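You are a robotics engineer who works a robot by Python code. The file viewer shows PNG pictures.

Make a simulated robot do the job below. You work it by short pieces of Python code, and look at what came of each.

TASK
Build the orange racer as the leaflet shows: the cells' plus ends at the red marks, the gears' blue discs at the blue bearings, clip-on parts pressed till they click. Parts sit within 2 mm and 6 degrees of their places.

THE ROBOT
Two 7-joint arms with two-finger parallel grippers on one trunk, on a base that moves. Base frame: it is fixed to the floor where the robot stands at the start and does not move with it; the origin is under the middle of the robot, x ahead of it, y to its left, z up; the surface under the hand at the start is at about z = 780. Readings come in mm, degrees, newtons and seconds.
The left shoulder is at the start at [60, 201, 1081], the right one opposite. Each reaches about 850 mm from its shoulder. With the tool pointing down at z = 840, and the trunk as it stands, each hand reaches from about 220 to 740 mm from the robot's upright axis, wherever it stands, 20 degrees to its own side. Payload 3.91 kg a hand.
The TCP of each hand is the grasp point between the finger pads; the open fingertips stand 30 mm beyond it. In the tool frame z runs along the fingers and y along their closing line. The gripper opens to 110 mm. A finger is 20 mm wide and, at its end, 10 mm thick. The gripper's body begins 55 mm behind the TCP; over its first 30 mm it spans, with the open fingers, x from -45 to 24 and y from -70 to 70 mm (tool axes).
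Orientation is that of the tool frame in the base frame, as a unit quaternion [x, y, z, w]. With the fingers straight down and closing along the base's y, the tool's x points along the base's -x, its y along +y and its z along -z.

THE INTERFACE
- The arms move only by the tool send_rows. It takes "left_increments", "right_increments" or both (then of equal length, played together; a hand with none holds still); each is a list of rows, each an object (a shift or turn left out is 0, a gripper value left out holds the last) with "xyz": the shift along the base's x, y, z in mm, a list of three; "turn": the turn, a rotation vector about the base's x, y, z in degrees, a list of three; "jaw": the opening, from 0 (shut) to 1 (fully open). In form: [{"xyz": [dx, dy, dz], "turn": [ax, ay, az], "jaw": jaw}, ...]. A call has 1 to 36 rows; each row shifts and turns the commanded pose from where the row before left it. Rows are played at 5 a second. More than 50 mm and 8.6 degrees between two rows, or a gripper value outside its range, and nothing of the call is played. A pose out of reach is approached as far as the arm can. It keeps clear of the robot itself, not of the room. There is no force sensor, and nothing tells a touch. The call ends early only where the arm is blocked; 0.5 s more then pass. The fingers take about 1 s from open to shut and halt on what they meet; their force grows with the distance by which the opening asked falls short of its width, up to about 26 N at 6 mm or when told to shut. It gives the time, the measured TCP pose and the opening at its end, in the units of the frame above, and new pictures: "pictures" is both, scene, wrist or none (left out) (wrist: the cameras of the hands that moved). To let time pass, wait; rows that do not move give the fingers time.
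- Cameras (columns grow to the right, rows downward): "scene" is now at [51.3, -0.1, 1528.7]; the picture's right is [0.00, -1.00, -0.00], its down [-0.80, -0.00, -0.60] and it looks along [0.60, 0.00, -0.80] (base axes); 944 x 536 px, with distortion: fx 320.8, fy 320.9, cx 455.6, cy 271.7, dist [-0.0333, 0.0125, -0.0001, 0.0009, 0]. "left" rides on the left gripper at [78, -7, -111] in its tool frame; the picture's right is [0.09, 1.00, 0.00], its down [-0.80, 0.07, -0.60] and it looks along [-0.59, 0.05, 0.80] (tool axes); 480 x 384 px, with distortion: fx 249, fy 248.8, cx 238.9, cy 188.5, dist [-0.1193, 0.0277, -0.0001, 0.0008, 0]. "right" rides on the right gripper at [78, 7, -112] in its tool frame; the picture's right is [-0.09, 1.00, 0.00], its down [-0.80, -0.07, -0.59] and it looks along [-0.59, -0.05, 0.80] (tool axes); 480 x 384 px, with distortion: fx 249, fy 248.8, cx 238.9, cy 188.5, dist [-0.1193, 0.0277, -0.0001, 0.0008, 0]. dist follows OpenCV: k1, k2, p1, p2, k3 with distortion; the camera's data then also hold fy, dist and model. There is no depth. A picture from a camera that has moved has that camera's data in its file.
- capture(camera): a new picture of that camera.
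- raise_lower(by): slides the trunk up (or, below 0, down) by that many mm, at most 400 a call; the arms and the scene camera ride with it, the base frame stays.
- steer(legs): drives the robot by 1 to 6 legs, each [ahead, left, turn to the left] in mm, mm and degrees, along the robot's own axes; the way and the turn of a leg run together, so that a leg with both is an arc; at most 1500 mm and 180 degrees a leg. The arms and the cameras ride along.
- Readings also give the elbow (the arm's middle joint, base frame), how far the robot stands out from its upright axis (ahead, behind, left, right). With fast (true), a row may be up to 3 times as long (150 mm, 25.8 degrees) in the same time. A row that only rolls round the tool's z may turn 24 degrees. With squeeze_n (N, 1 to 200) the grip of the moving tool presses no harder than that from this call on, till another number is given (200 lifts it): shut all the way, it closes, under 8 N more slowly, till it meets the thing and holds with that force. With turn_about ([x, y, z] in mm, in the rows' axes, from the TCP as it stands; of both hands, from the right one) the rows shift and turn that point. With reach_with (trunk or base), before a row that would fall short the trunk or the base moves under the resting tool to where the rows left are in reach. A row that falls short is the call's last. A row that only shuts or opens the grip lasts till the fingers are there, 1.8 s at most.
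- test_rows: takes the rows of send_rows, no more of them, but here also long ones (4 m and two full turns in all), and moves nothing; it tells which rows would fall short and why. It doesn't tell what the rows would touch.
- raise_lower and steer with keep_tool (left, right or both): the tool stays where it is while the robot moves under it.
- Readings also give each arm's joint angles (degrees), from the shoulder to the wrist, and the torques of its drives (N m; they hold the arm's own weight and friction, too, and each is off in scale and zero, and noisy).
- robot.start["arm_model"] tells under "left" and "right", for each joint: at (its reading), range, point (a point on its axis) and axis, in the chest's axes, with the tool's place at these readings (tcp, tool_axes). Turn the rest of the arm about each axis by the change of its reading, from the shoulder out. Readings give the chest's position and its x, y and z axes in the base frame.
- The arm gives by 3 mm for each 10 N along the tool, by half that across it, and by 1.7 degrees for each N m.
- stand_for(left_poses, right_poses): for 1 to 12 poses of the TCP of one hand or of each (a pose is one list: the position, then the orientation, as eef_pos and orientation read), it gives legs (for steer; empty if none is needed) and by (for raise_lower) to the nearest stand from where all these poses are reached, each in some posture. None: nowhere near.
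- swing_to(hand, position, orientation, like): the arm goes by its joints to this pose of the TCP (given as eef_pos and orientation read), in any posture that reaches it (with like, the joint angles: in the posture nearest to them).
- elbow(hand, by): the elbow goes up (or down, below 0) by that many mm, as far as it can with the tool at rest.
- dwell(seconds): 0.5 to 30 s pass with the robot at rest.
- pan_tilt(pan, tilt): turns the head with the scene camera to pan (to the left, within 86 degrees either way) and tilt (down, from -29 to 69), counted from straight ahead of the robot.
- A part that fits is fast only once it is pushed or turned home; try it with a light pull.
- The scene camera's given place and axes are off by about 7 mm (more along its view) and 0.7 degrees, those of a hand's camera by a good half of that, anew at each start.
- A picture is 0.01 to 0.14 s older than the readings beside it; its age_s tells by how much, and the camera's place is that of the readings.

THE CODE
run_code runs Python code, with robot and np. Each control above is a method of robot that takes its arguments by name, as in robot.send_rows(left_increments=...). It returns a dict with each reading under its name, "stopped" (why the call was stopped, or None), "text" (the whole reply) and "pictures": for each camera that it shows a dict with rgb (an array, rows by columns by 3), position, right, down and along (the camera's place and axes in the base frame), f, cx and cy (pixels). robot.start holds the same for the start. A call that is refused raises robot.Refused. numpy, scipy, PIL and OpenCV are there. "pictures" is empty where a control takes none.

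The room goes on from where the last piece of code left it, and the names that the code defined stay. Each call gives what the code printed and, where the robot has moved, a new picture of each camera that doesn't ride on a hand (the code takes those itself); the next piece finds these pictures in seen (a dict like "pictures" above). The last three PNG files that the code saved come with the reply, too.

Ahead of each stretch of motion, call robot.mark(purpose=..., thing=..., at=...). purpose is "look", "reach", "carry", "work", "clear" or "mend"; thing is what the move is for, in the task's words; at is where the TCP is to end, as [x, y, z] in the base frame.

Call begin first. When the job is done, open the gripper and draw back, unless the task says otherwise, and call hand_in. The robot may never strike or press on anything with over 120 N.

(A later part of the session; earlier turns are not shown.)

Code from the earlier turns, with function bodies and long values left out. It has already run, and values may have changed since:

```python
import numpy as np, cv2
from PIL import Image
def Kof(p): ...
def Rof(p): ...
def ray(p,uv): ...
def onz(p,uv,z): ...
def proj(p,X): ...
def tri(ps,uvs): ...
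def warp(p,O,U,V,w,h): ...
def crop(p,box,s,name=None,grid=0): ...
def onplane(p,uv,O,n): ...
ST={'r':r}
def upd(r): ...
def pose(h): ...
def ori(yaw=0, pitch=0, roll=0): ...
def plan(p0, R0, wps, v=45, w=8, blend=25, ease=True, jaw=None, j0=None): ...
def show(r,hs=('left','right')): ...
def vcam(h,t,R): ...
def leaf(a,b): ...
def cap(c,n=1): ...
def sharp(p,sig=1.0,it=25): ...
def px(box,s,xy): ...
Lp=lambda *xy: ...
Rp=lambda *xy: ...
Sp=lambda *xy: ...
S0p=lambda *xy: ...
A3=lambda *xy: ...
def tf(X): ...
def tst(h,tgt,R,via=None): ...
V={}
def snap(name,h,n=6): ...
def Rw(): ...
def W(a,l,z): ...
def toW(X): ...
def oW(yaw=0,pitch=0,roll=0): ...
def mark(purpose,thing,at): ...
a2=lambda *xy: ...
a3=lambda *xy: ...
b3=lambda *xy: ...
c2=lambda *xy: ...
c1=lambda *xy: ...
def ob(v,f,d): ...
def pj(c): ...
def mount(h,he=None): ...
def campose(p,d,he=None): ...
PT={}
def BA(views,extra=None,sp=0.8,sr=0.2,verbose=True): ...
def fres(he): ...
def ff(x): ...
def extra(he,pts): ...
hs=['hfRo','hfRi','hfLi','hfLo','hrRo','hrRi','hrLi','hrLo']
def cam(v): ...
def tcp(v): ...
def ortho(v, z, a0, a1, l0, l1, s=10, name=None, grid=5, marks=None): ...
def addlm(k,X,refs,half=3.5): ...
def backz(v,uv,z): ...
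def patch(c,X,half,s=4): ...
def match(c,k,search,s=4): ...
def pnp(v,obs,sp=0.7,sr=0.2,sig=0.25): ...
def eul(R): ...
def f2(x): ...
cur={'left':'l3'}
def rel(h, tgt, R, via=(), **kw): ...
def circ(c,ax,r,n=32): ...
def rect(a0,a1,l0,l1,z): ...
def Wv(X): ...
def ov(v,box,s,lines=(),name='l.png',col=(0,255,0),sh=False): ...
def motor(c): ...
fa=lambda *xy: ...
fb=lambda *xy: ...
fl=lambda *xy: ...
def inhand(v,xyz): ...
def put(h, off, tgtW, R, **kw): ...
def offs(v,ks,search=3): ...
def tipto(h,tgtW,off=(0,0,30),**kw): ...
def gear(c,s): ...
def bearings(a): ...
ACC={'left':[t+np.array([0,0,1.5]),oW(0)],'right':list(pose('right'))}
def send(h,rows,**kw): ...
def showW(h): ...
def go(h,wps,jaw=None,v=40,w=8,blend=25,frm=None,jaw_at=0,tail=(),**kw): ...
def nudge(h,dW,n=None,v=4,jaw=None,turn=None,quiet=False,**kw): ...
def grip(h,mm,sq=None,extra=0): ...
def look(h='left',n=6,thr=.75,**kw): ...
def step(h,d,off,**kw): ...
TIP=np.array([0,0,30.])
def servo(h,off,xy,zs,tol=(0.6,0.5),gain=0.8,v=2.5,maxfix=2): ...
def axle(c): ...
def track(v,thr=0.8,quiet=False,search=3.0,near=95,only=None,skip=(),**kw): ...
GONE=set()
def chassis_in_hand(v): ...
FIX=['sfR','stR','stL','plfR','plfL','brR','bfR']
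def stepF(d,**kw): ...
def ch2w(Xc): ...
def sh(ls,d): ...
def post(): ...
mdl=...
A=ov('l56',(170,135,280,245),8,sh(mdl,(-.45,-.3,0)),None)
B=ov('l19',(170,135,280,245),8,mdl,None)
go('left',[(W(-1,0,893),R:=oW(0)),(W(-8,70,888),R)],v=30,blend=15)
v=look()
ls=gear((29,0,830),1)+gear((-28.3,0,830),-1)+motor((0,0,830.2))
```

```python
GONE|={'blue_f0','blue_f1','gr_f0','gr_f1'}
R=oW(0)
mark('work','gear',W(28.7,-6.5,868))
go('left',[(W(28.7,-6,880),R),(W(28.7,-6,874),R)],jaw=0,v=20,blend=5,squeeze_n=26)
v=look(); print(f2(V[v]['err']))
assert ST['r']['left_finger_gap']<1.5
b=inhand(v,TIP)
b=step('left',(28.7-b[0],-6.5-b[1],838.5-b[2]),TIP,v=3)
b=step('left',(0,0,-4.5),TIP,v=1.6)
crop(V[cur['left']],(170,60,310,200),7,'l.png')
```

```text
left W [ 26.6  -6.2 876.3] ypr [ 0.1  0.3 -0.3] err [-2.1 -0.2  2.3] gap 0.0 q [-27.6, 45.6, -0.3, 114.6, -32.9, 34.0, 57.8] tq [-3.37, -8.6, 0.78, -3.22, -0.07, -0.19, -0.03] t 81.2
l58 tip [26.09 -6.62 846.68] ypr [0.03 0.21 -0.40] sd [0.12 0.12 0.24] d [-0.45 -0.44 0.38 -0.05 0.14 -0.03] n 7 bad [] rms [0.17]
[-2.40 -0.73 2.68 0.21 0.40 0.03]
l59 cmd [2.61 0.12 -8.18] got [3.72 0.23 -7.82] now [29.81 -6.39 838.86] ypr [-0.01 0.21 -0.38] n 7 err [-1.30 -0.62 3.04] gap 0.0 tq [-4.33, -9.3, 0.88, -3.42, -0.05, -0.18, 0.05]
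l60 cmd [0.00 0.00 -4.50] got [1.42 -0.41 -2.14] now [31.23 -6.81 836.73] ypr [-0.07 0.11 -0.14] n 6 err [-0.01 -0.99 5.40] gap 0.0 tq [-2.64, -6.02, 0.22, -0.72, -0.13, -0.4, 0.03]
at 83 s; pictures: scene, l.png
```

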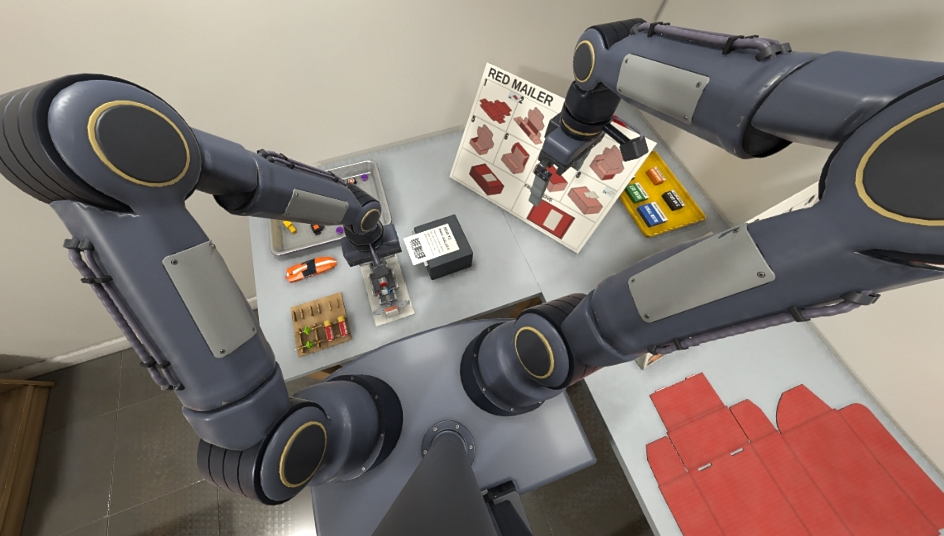

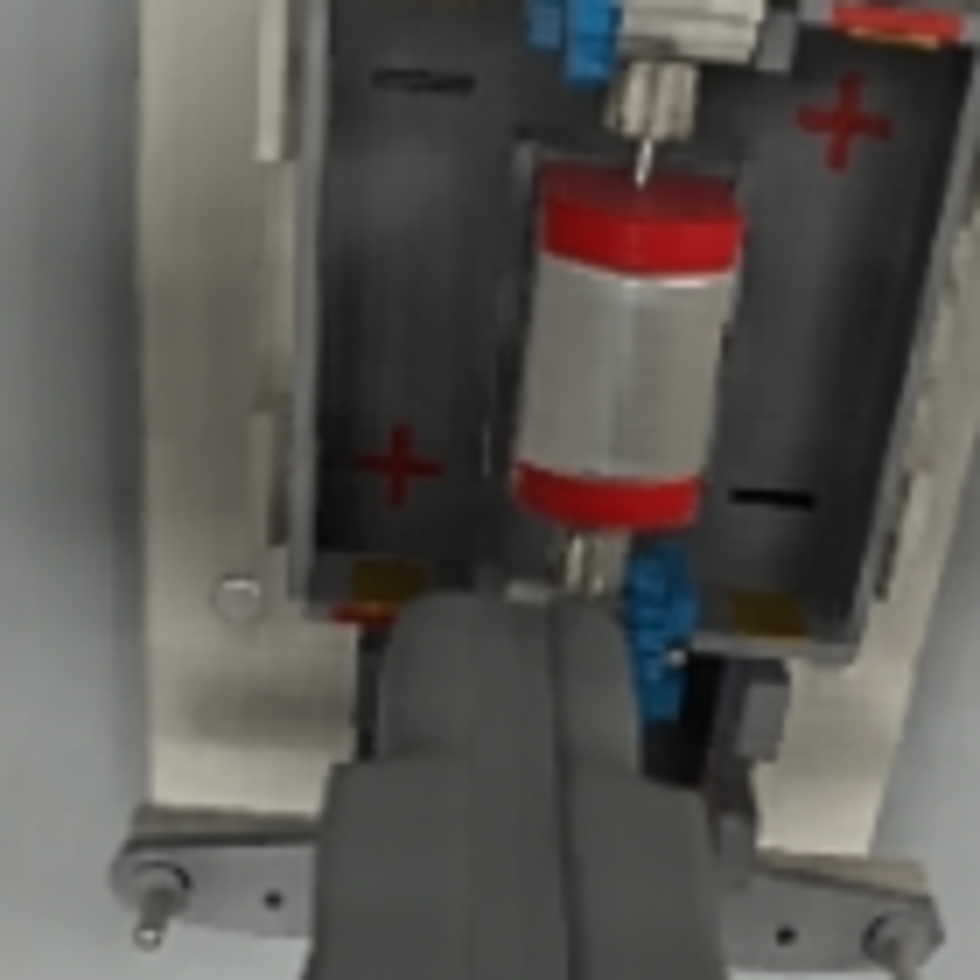

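```python
b=step('left',(0,0,-2.6),TIP,v=1.4)
mark('work','gear',W(-28.4,6.5,868))
go('left',[(W(29,-6,881),R),(W(-28,7,881),R),(W(-28,7,868),R)],v=16,blend=5)
v=look(); print(f2(V[v]['err']))
b=inhand(v,TIP)
b=step('left',(-28.4-b[0],6.5-b[1],831.5-b[2]),TIP,v=1.8)
crop(V[cur['left']],(170,60,310,200),7,'l.png')
```

```text
l61 cmd [0.00 0.00 -2.60] got [0.22 0.05 -0.27] now [31.45 -6.76 836.45] ypr [-0.03 0.10 -0.12] n 7 err [0.20 -0.94 7.73] gap 0.0 tq [-2.45, -3.77, -0.18, -0.4, -0.04, -0.6, 0.03]
left W [-27.6   8.1 872.1] ypr [-0.1  0.3 -0.1] err [0.4 1.1 4.1] gap 0.0 q [-33.2, 42.8, -3.9, 125.6, -35.0, 26.4, 64.1] tq [-3.67, -7.79, 0.71, -2.57, 0.0, -0.23, 0.09] t 85.6
l62 tip [-28.05 7.41 841.58] ypr [-0.10 0.24 -0.31] sd [0.09 0.08 0.24] d [-0.60 -0.69 -0.52 -0.01 0.27 -0.04] n 11 bad [] rms [0.13]
[0.11 0.29 3.58 0.24 0.31 -0.10]
l63 cmd [-0.35 -0.91 -10.08] got [-0.59 -0.10 -5.03] now [-28.65 7.31 836.55] ypr [-0.04 0.36 -0.10] n 11 err [-0.25 1.03 8.63] gap 0.0 tq [-2.76, -2.68, 0.79, -0.65, 0.08, -1.65, 0.11]
at 87 s; pictures: scene, l.png
```

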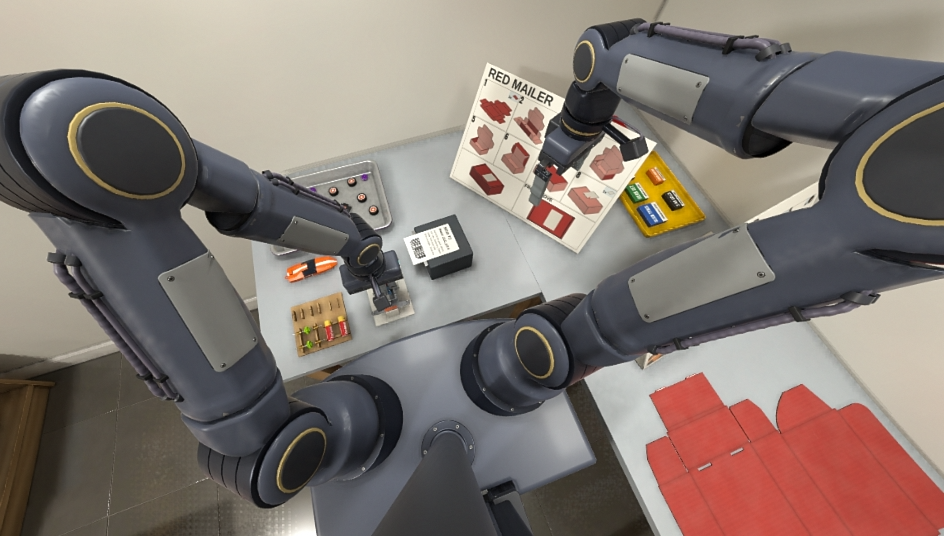

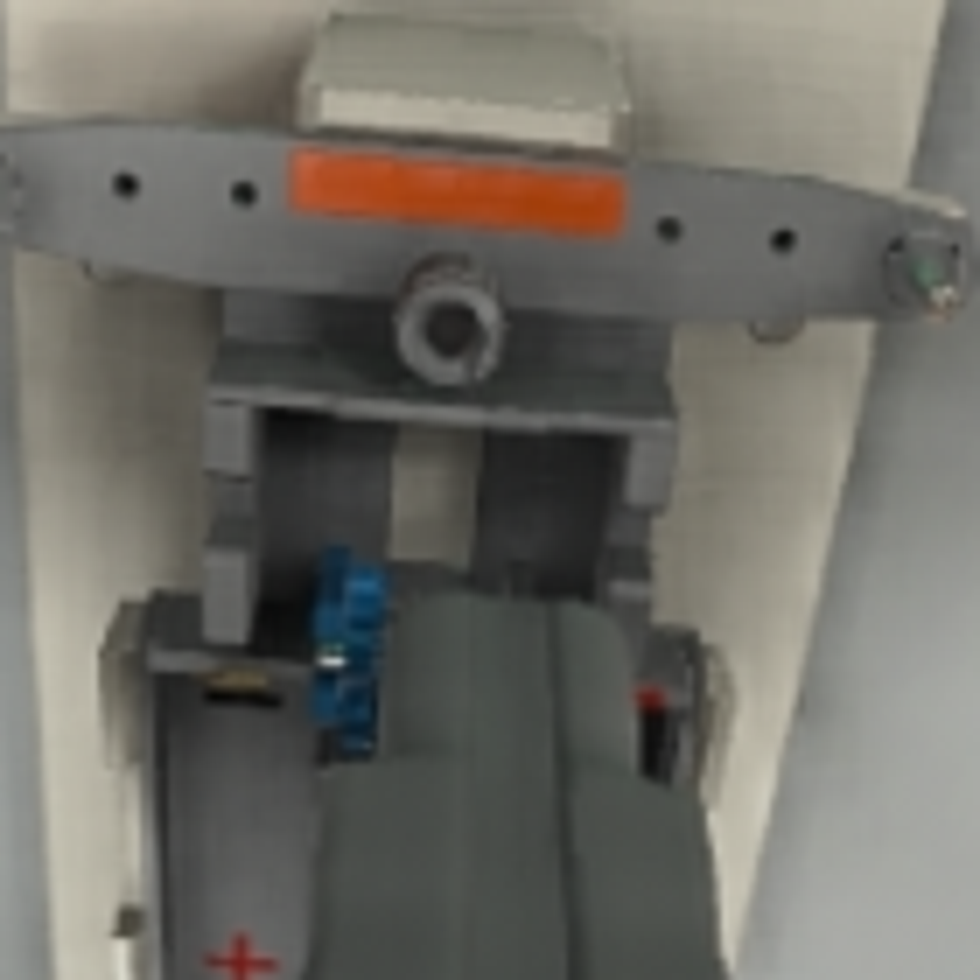

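```python
ACC['left'][0]=ACC['left'][0]+np.array([0,0,2.3])
mark('reach','axle',W(-39.8,198,830))
go('left',[(W(-28,7,893),R),(W(-39.8,198,880),R),(W(-39.8,198,842),R)],jaw=11,v=35)
v=look(); print(f2(V[v]['err']))
ov(v,(150,20,340,200),8,axle((-46.3,198,794.8))+axle((-81.2,198,794.8)),'l.png');
```

```text
left W [-43.5 199.5 841. ] ypr [-0.3  0.4 -0.2] err [-3.7  1.5 -1. ] gap 11.2 q [-6.6, 33.8, -19.2, 136.6, -51.7, 12.3, 41.8] tq [-3.73, -6.66, 0.48, -0.89, 0.05, 0.01, 0.07] t 89.3
l64 tip [-43.44 199.39 810.39] ypr [-0.12 0.44 -0.18] sd [0.25 0.20 0.31] d [0.05 -0.38 -0.61 0.00 -0.01 0.16] n 2 bad ['h2Rn'] rms [0.06]
[-3.55 1.16 -1.61 0.44 0.18 -0.12]
at 89 s; pictures: scene, l.png
```

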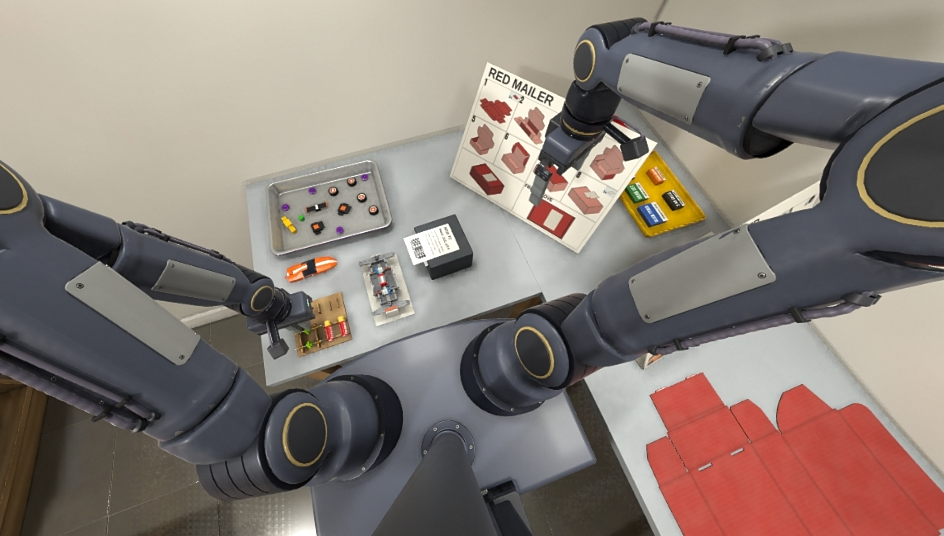

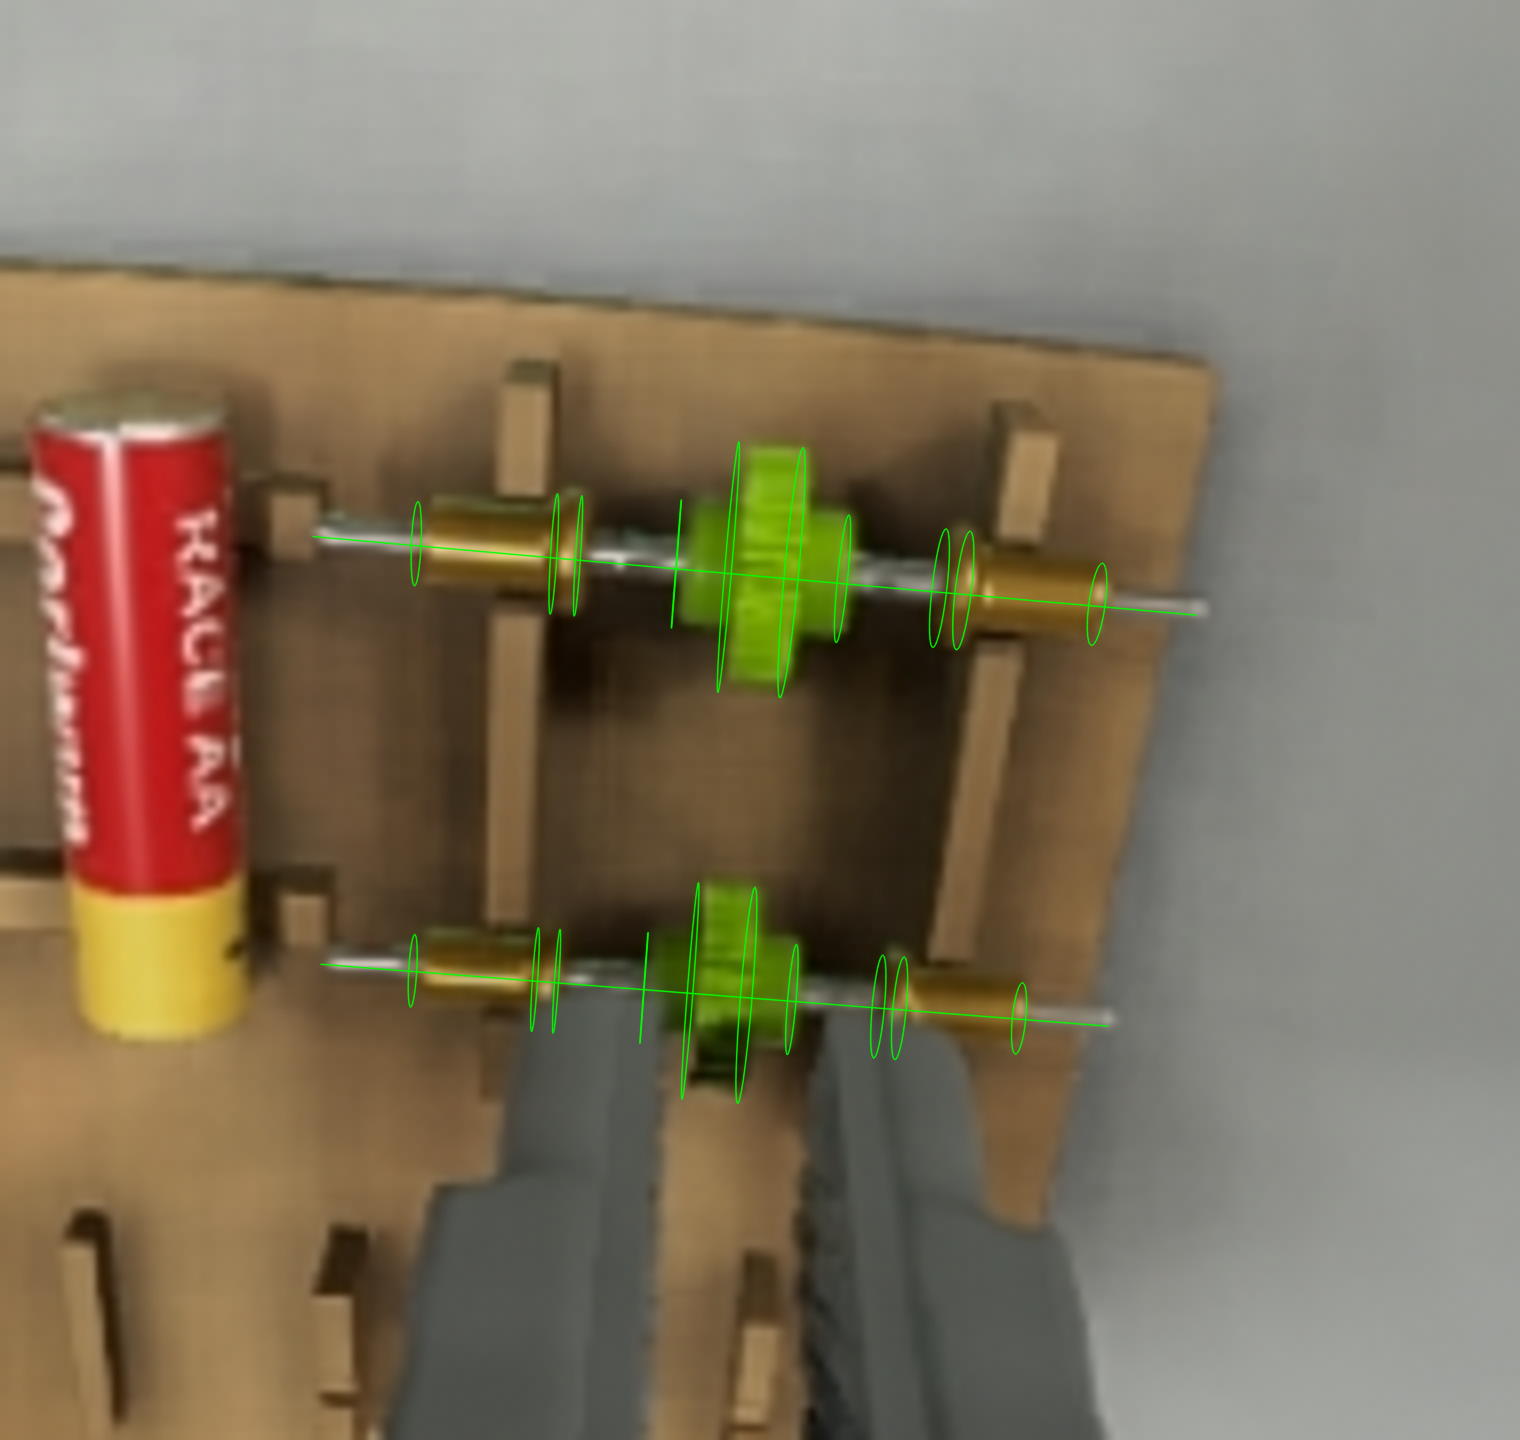

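```python
def fit_axle_view(v,c,uvR,uvL):
    # shift the view's pose so that the axle's ends fall on the given pixels
    PT['_a']=W(c[0],c[1]-33.2,c[2]);PT['_b']=W(c[0],c[1]+33.2,c[2]); return pnp(v,{'_a':np.array(uvR),'_b':np.array(uvL)})
f_=lambda *xy: px((150,20),8,xy)
PT['_a']=W(-46.3,164.8,794.8);PT['_b']=W(-46.3,231.2,794.8);PT['_c']=W(-81.2,164.8,794.8);PT['_d']=W(-81.2,231.2,794.8)
print(pnp('l64',{'_a':np.array(f_(328,962)),'_b':np.array(f_(1117,1018)),'_c':np.array(f_(316,529)),'_d':np.array(f_(1210,609))}), inhand('l64',TIP))
for k,xy,z,hf in [('bfL',(1218,360),782,4),('wRn',(528,385),795.3,3),('wLn',(1030,434),795.3,3),('blk1',(297,520),789,4),('blk2',(305,915),789,4),('wR2',(517,612),795.3,2.6),('wL2',(998,650),795.3,2.6)]:
    addlm(k,backz('l64',f_(*xy),z),['l64'],hf)
b=inhand('l64',TIP)
b=step('left',(-39.8-b[0],198-b[1],802-b[2]),TIP,v=3)
ov(cur['left'],(170,110,320,190),9,axle((-46.3,198,794.8)),'l.png');
```

```text
({'_a': array([-0.1, -0.3]), '_b': array([0. , 0.2]), '_c': array([0.3, 0.2]), '_d': array([-0.6, -0.3])}, array([0.2, 0.1, 0.4])) [-42.8 198.8 810.2]
l65 cmd [3.05 -0.75 -8.18] got [5.38 -0.59 -7.73] now [-37.46 198.17 802.45] ypr [-0.28 0.35 -0.23] n 7 err [-0.59 0.74 -1.36] gap 11.2 tq [-3.5, -6.8, 0.31, -0.72, 0.05, 0.02, 0.08]
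at 90 s; pictures: scene, l.png
```

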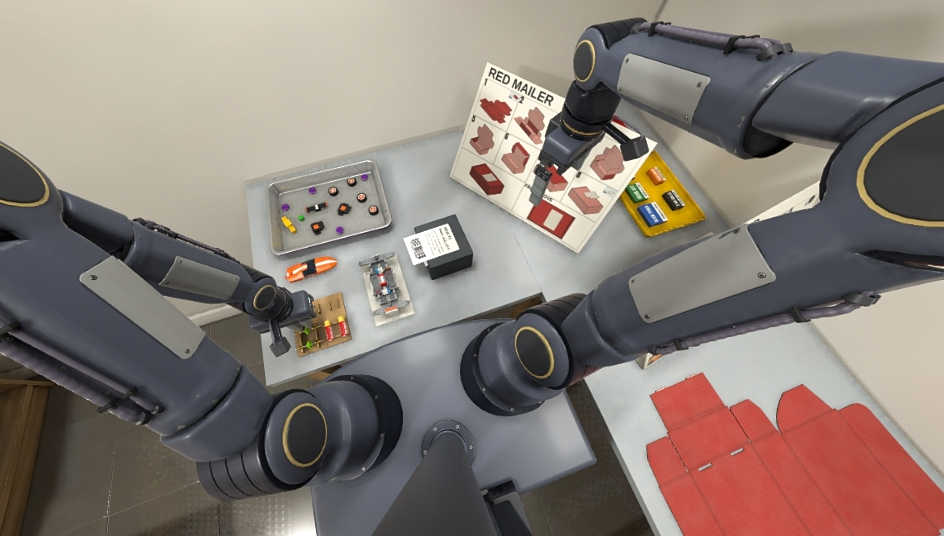

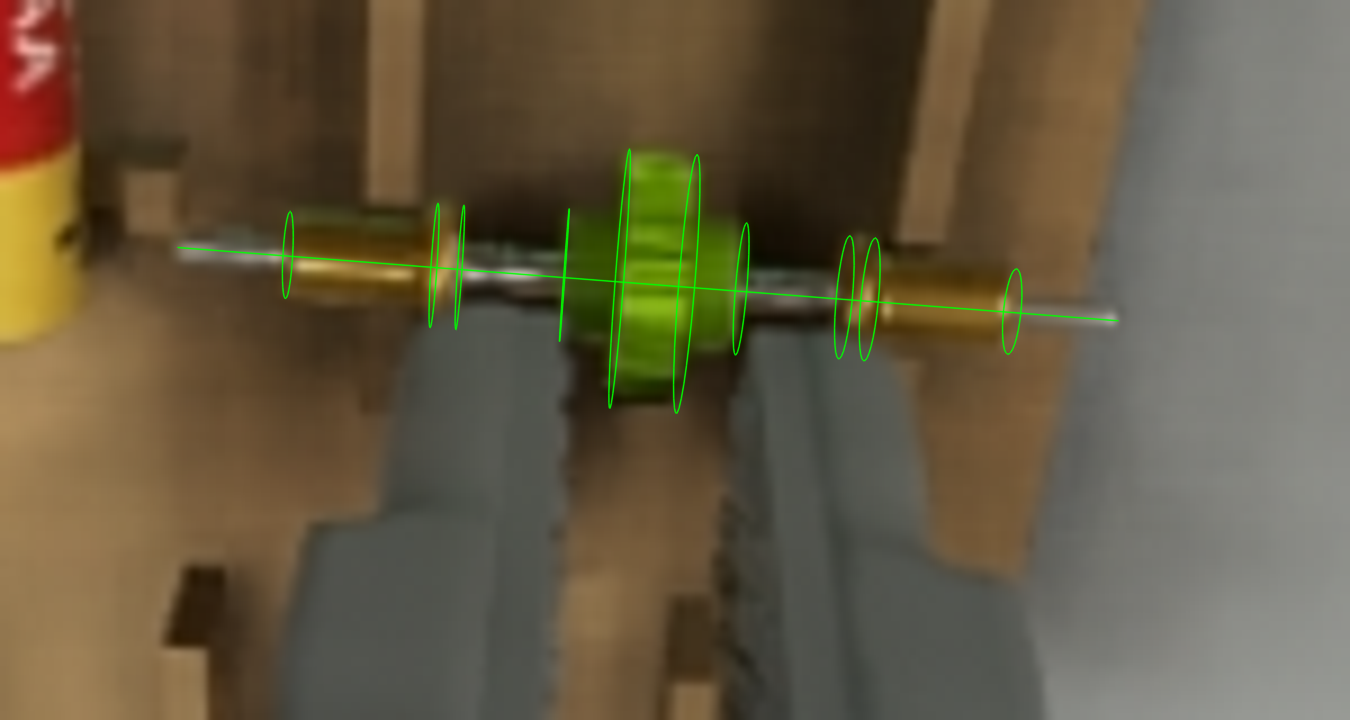

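```python
b=step('left',(-2.2,-0.1,-2.4),TIP,v=1.7)
if abs(b[0]+39.8)<1.0 and b[2]<801.0:
    grip('left',0,16); v=look()
    t,R_=tcp(v); OFF=R_.inv().apply(W(-46.3,198,794.8)-t); print(f2(OFF))
ov(cur['left'],(170,110,320,190),9,axle((-46.3,198,794.8)),'l.png');
```

```text
l66 cmd [-2.20 -0.10 -2.40] got [-1.49 -0.86 -1.71] now [-38.95 197.31 800.75] ypr [-0.29 0.52 -0.21] n 7 err [0.11 -0.11 -0.67] gap 11.1 tq [-3.3, -6.82, 0.46, 0.28, -0.05, -0.31, 0.08]
left W [-39.5 197.2 831. ] ypr [-0.3  0.4  0.1] err [-0.6  0.  -0.4] gap 3.3 q [-7.6, 36.7, -20.8, 135.7, -52.3, 9.8, 43.0] tq [-3.16, -7.36, 0.47, -0.86, 0.05, -0.28, 0.0] t 92.2
l67 tip [-39.21 197.12 800.65] ypr [-0.30 0.33 0.07] sd [0.08 0.09 0.27] d [0.19 -0.32 -0.35 -0.03 -0.01 -0.01] n 7 bad [] rms [0.12]
[7.10 0.81 35.84]
at 92 s; pictures: scene, l.png
```

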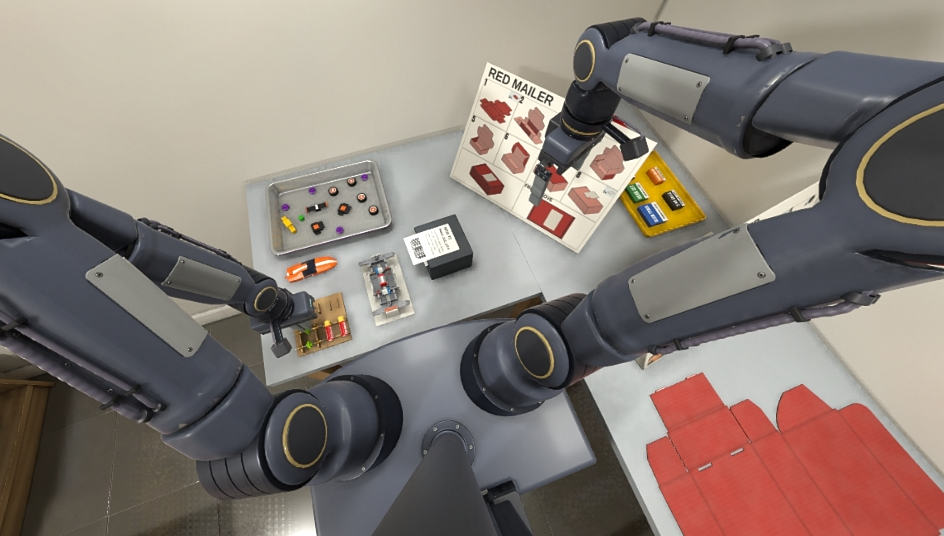

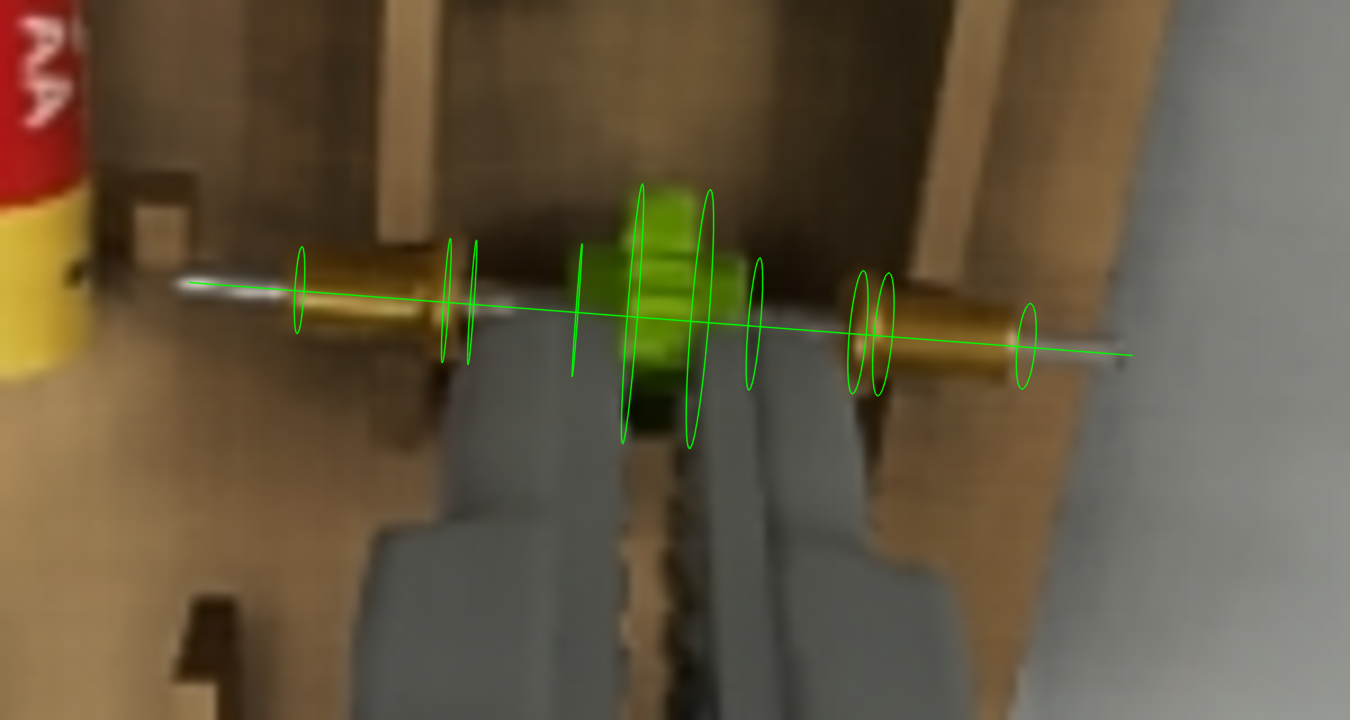

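```python
OFF=np.array([7.1,0,35.8])
SET=[{'xyz':[0.,0.,0.]}]*2
mark('carry','axle',W(44,0,864))
R=oW(0);R8=oW(0,8)
go('left',[(W(-39.2,197.5,885),R),(W(43,0,900),R8),(W(42,0,848)-R8.apply(OFF),R8)],v=32,tail=SET)
v=look(); b=inhand(v,OFF); print(f2(b),f2(V[v]['err']))
def slots(a): return [(rect(a+s*3.7,a+s*10,t*16,t*20,831.7),(255,255,0)) for s in (1,-1) for t in (1,-1)]
ov(v,(160,50,330,200),9,axle(b)+slots(42),'l.png');
```

```text
left W [ 44.1   1.4 883.5] ypr [-0.1  0.5  7.9] err [ 0.   1.4 -0.9] gap 3.3 q [-32.5, 43.8, -5.8, 117.4, -41.5, 27.7, 65.8] tq [-3.81, -8.93, 0.72, -3.21, -0.07, -0.23, 0.03] t 94.7
l68 tip [47.67 0.58 853.20] ypr [-0.10 0.43 7.93] sd [0.11 0.11 0.24] d [-0.85 -0.85 -0.59 -0.09 0.03 -0.05] n 8 bad [] rms [0.14]
[41.44 0.64 846.47] [-0.52 0.37 -1.53 0.43 0.07 -0.10]
at 95 s; pictures: scene, l.png
```

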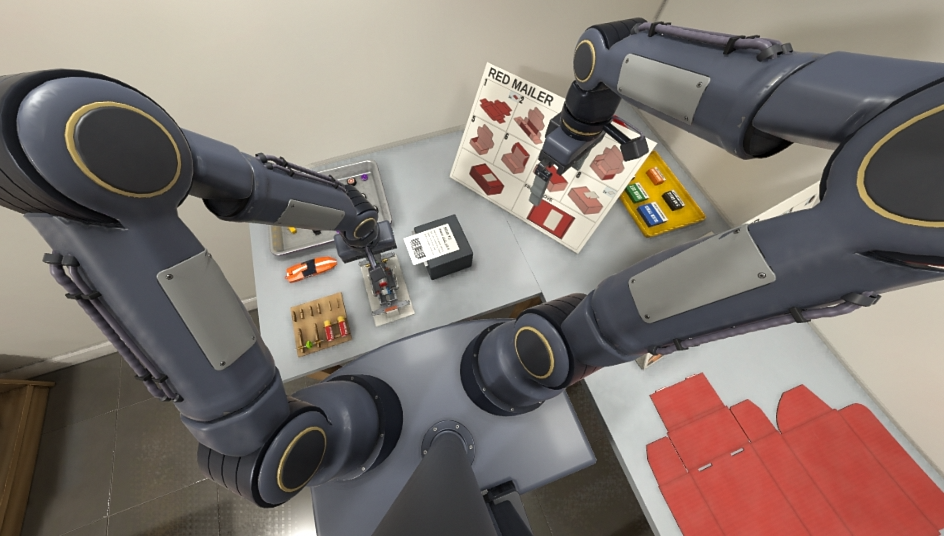

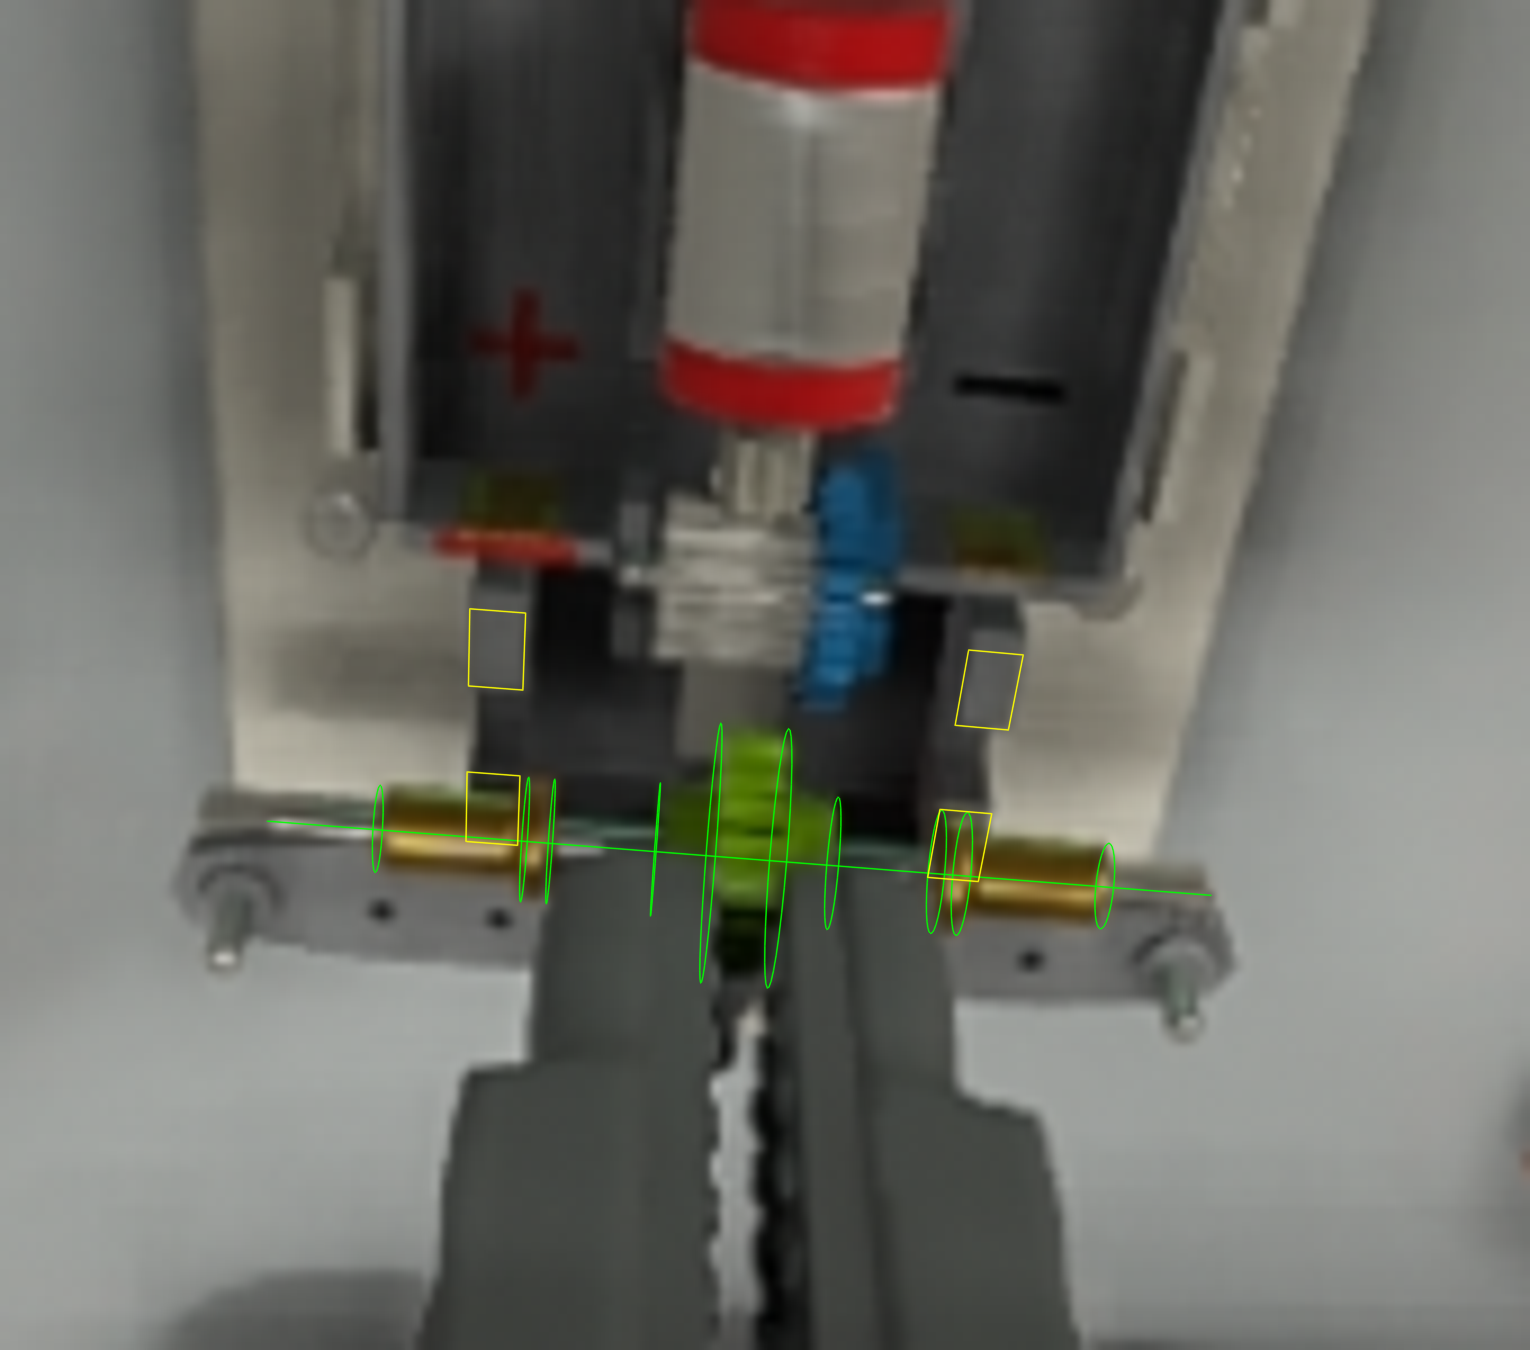

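```python
OFF=np.array([7.1,0.1,35.8])
b=servo('left',OFF,(42,0),[837.5,833],tol=(0.65,0.6),gain=0.7)
ov(cur['left'],(160,80,330,190),8,axle(b)+slots(42),'l.png');
```

```text
l69 cmd [0.39 -0.52 -8.97] got [-0.01 -0.89 -8.27] now [41.43 -0.15 838.21] ypr [-0.08 0.39 7.92] n 7 err [-0.91 0.02 -0.83] gap 3.3 tq [-3.73, -9.25, 0.84, -3.26, -0.03, -0.21, 0.03]
l70 cmd [0.40 0.10 -5.21] got [0.68 -0.63 -3.98] now [42.12 -0.78 834.22] ypr [-0.12 0.51 7.94] n 8 err [-0.64 -0.79 0.40] gap 3.3 tq [-2.9, -8.48, 0.68, -3.88, -0.09, -0.27, 0.02]
at 97 s; pictures: scene, l.png
```

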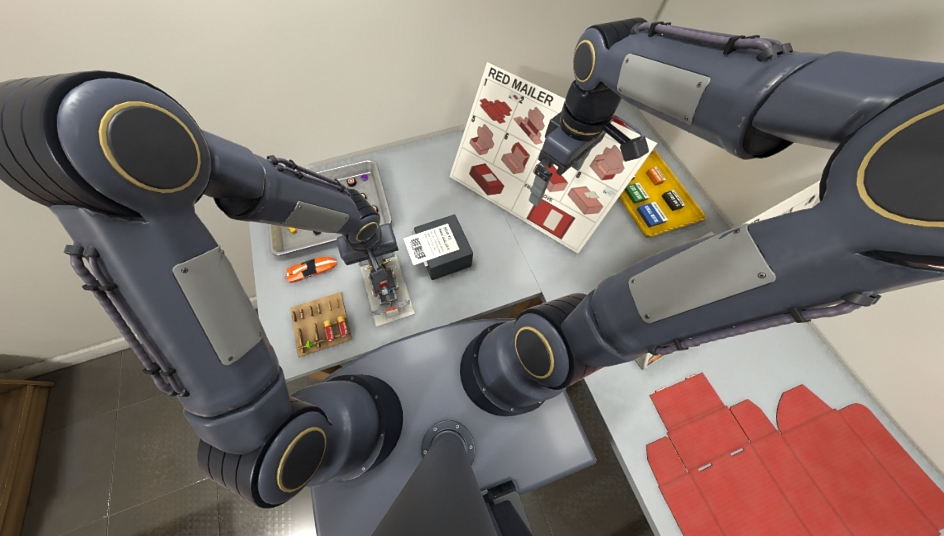

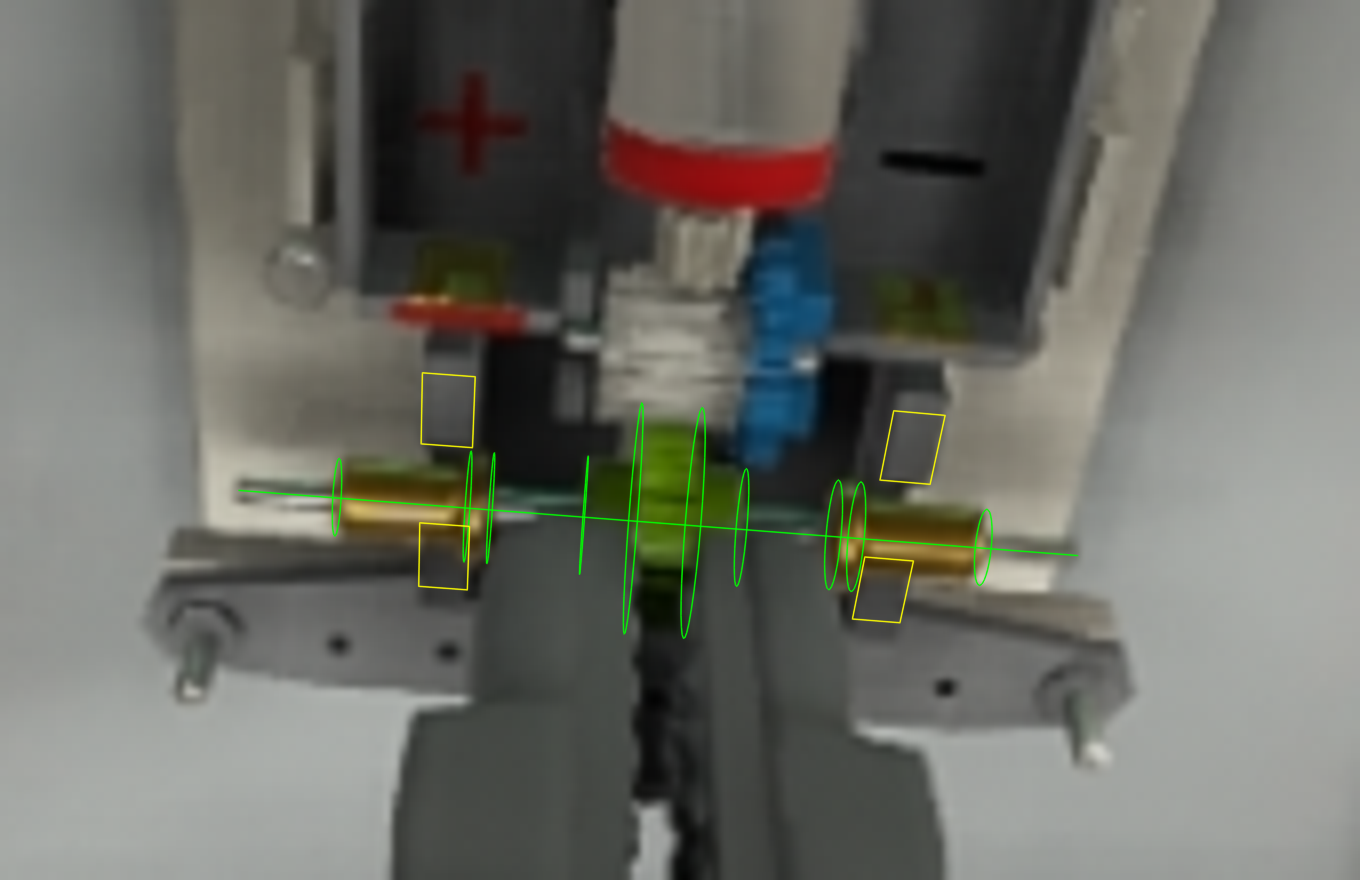

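```python
b=step('left',(0,0.7,0),OFF)
if abs(b[1])<0.6:
    b=step('left',((42-b[0])*.6,-b[1]*.6,827.2-b[2]),OFF,v=1.8)
ov(cur['left'],(160,80,330,190),8,axle(b)+slots(42),'l.png');
```

```text
l71 cmd [0.00 0.70 0.00] got [-0.03 0.10 0.14] now [42.08 -0.68 834.36] ypr [-0.15 0.51 7.87] n 9 err [-0.62 -1.40 0.54] gap 3.3 tq [-3.12, -8.8, 0.49, -2.93, -0.13, -0.18, 0.0]
at 97 s; pictures: scene, l.png
```

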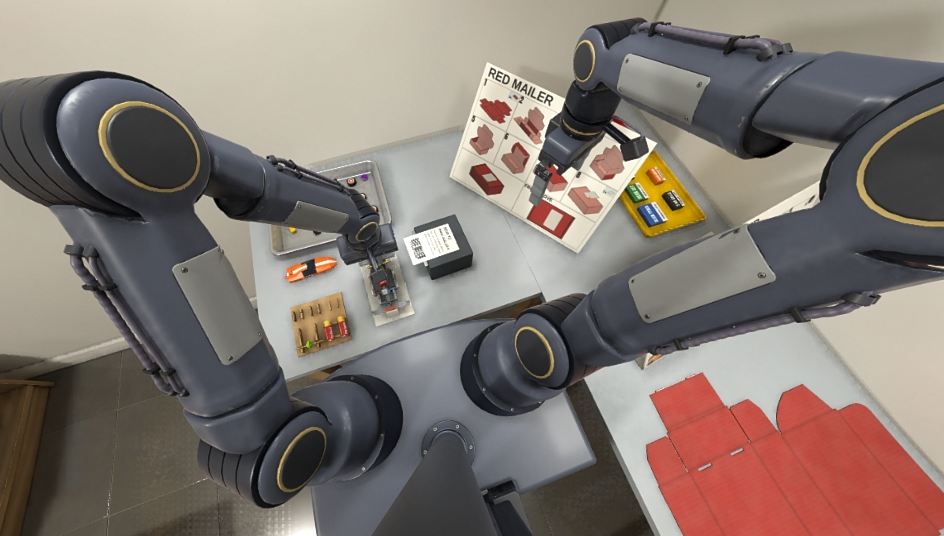

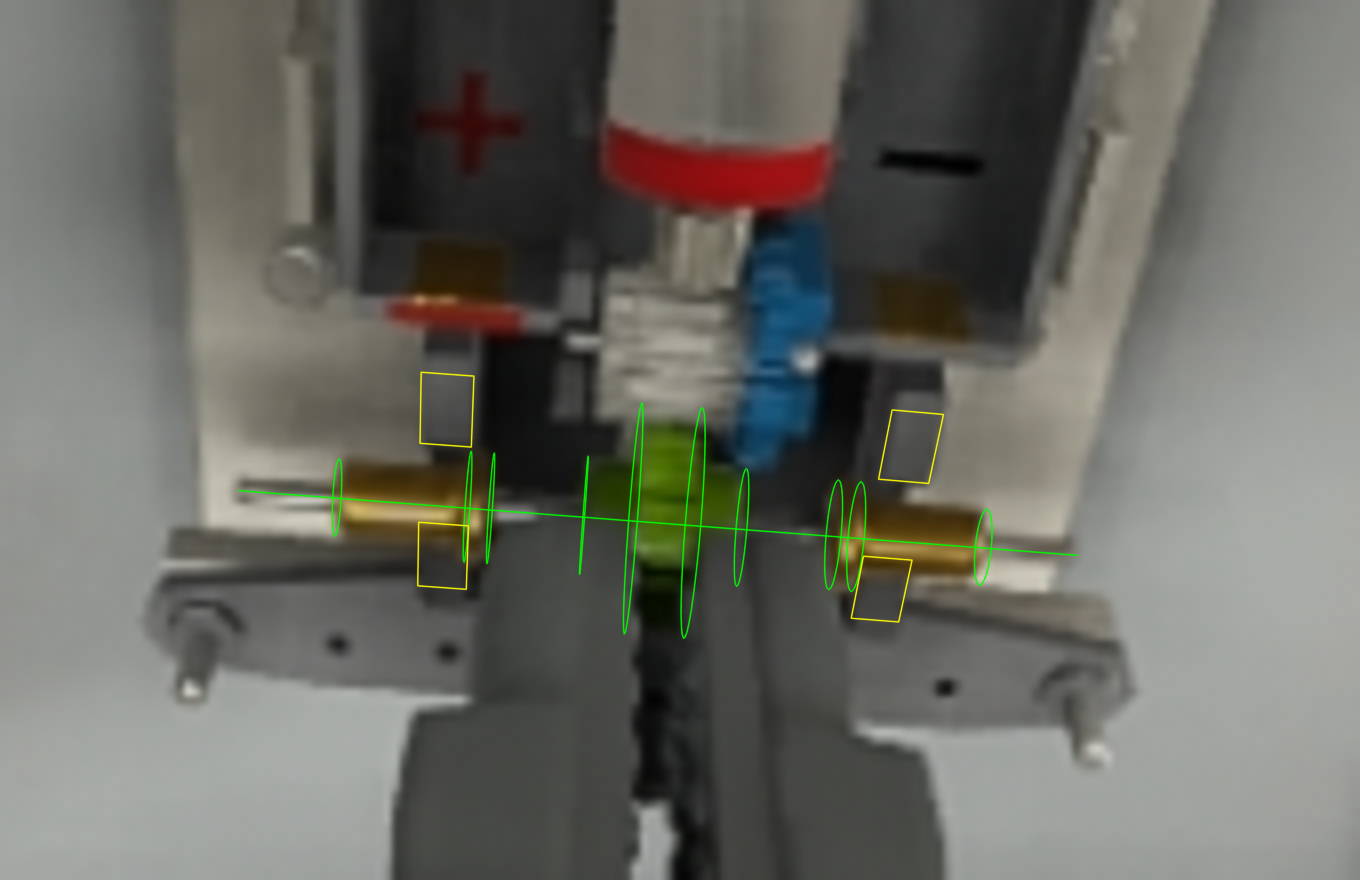

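```python
b=step('left',(0,0.2,1.4),OFF)
if abs(b[1])<0.55:
    b=step('left',((42-b[0])*.6,-b[1]*.6,832-b[2]),OFF,v=1.8)
```

```text
l72 cmd [0.00 0.20 1.40] got [0.03 0.25 0.45] now [42.12 -0.43 834.82] ypr [-0.28 0.49 7.86] n 9 err [-0.59 -1.34 -0.41] gap 3.3 tq [-3.66, -9.22, 0.91, -3.46, -0.04, -0.08, 0.01]
l73 cmd [-0.07 0.26 -2.82] got [0.29 0.96 -2.65] now [42.41 0.53 832.16] ypr [-0.25 0.45 7.88] n 8 err [-0.24 -0.62 -0.25] gap 3.3 tq [-3.63, -8.76, 0.69, -3.45, -0.1, -0.29, 0.05]
at 99 s; pictures: scene
```

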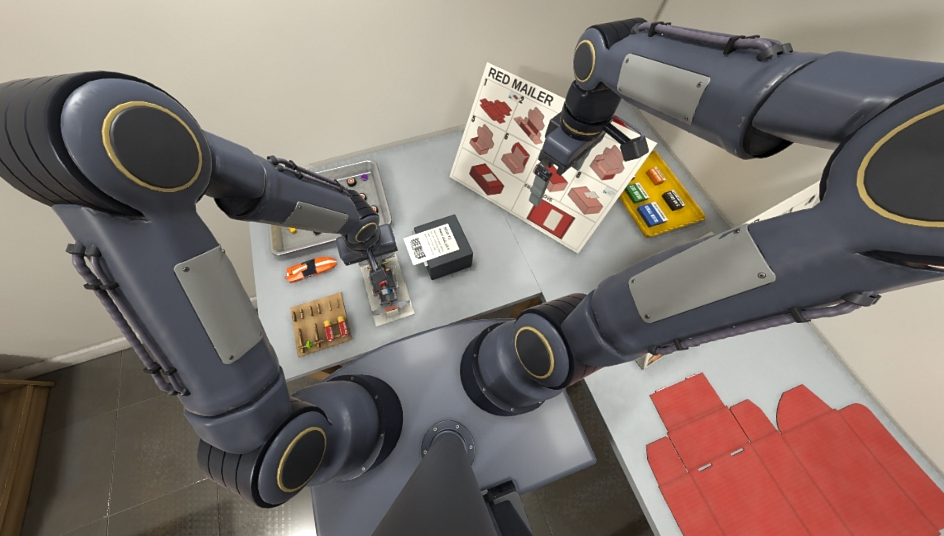

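```python
b=step('left',(-0.35,-0.4,-6.0),OFF,v=1.6)
ov(cur['left'],(160,80,330,190),8,axle(b)+slots(42),'l.png');
```

```text
l74 cmd [-0.35 -0.40 -6.00] got [-0.25 -0.29 -2.59] now [42.15 0.24 829.58] ypr [-0.12 0.65 8.06] n 10 err [-0.26 -0.63 3.17] gap 3.3 tq [-3.51, -5.74, 1.04, -2.22, 0.04, -0.93, 0.02]
at 100 s; pictures: scene, l.png
```

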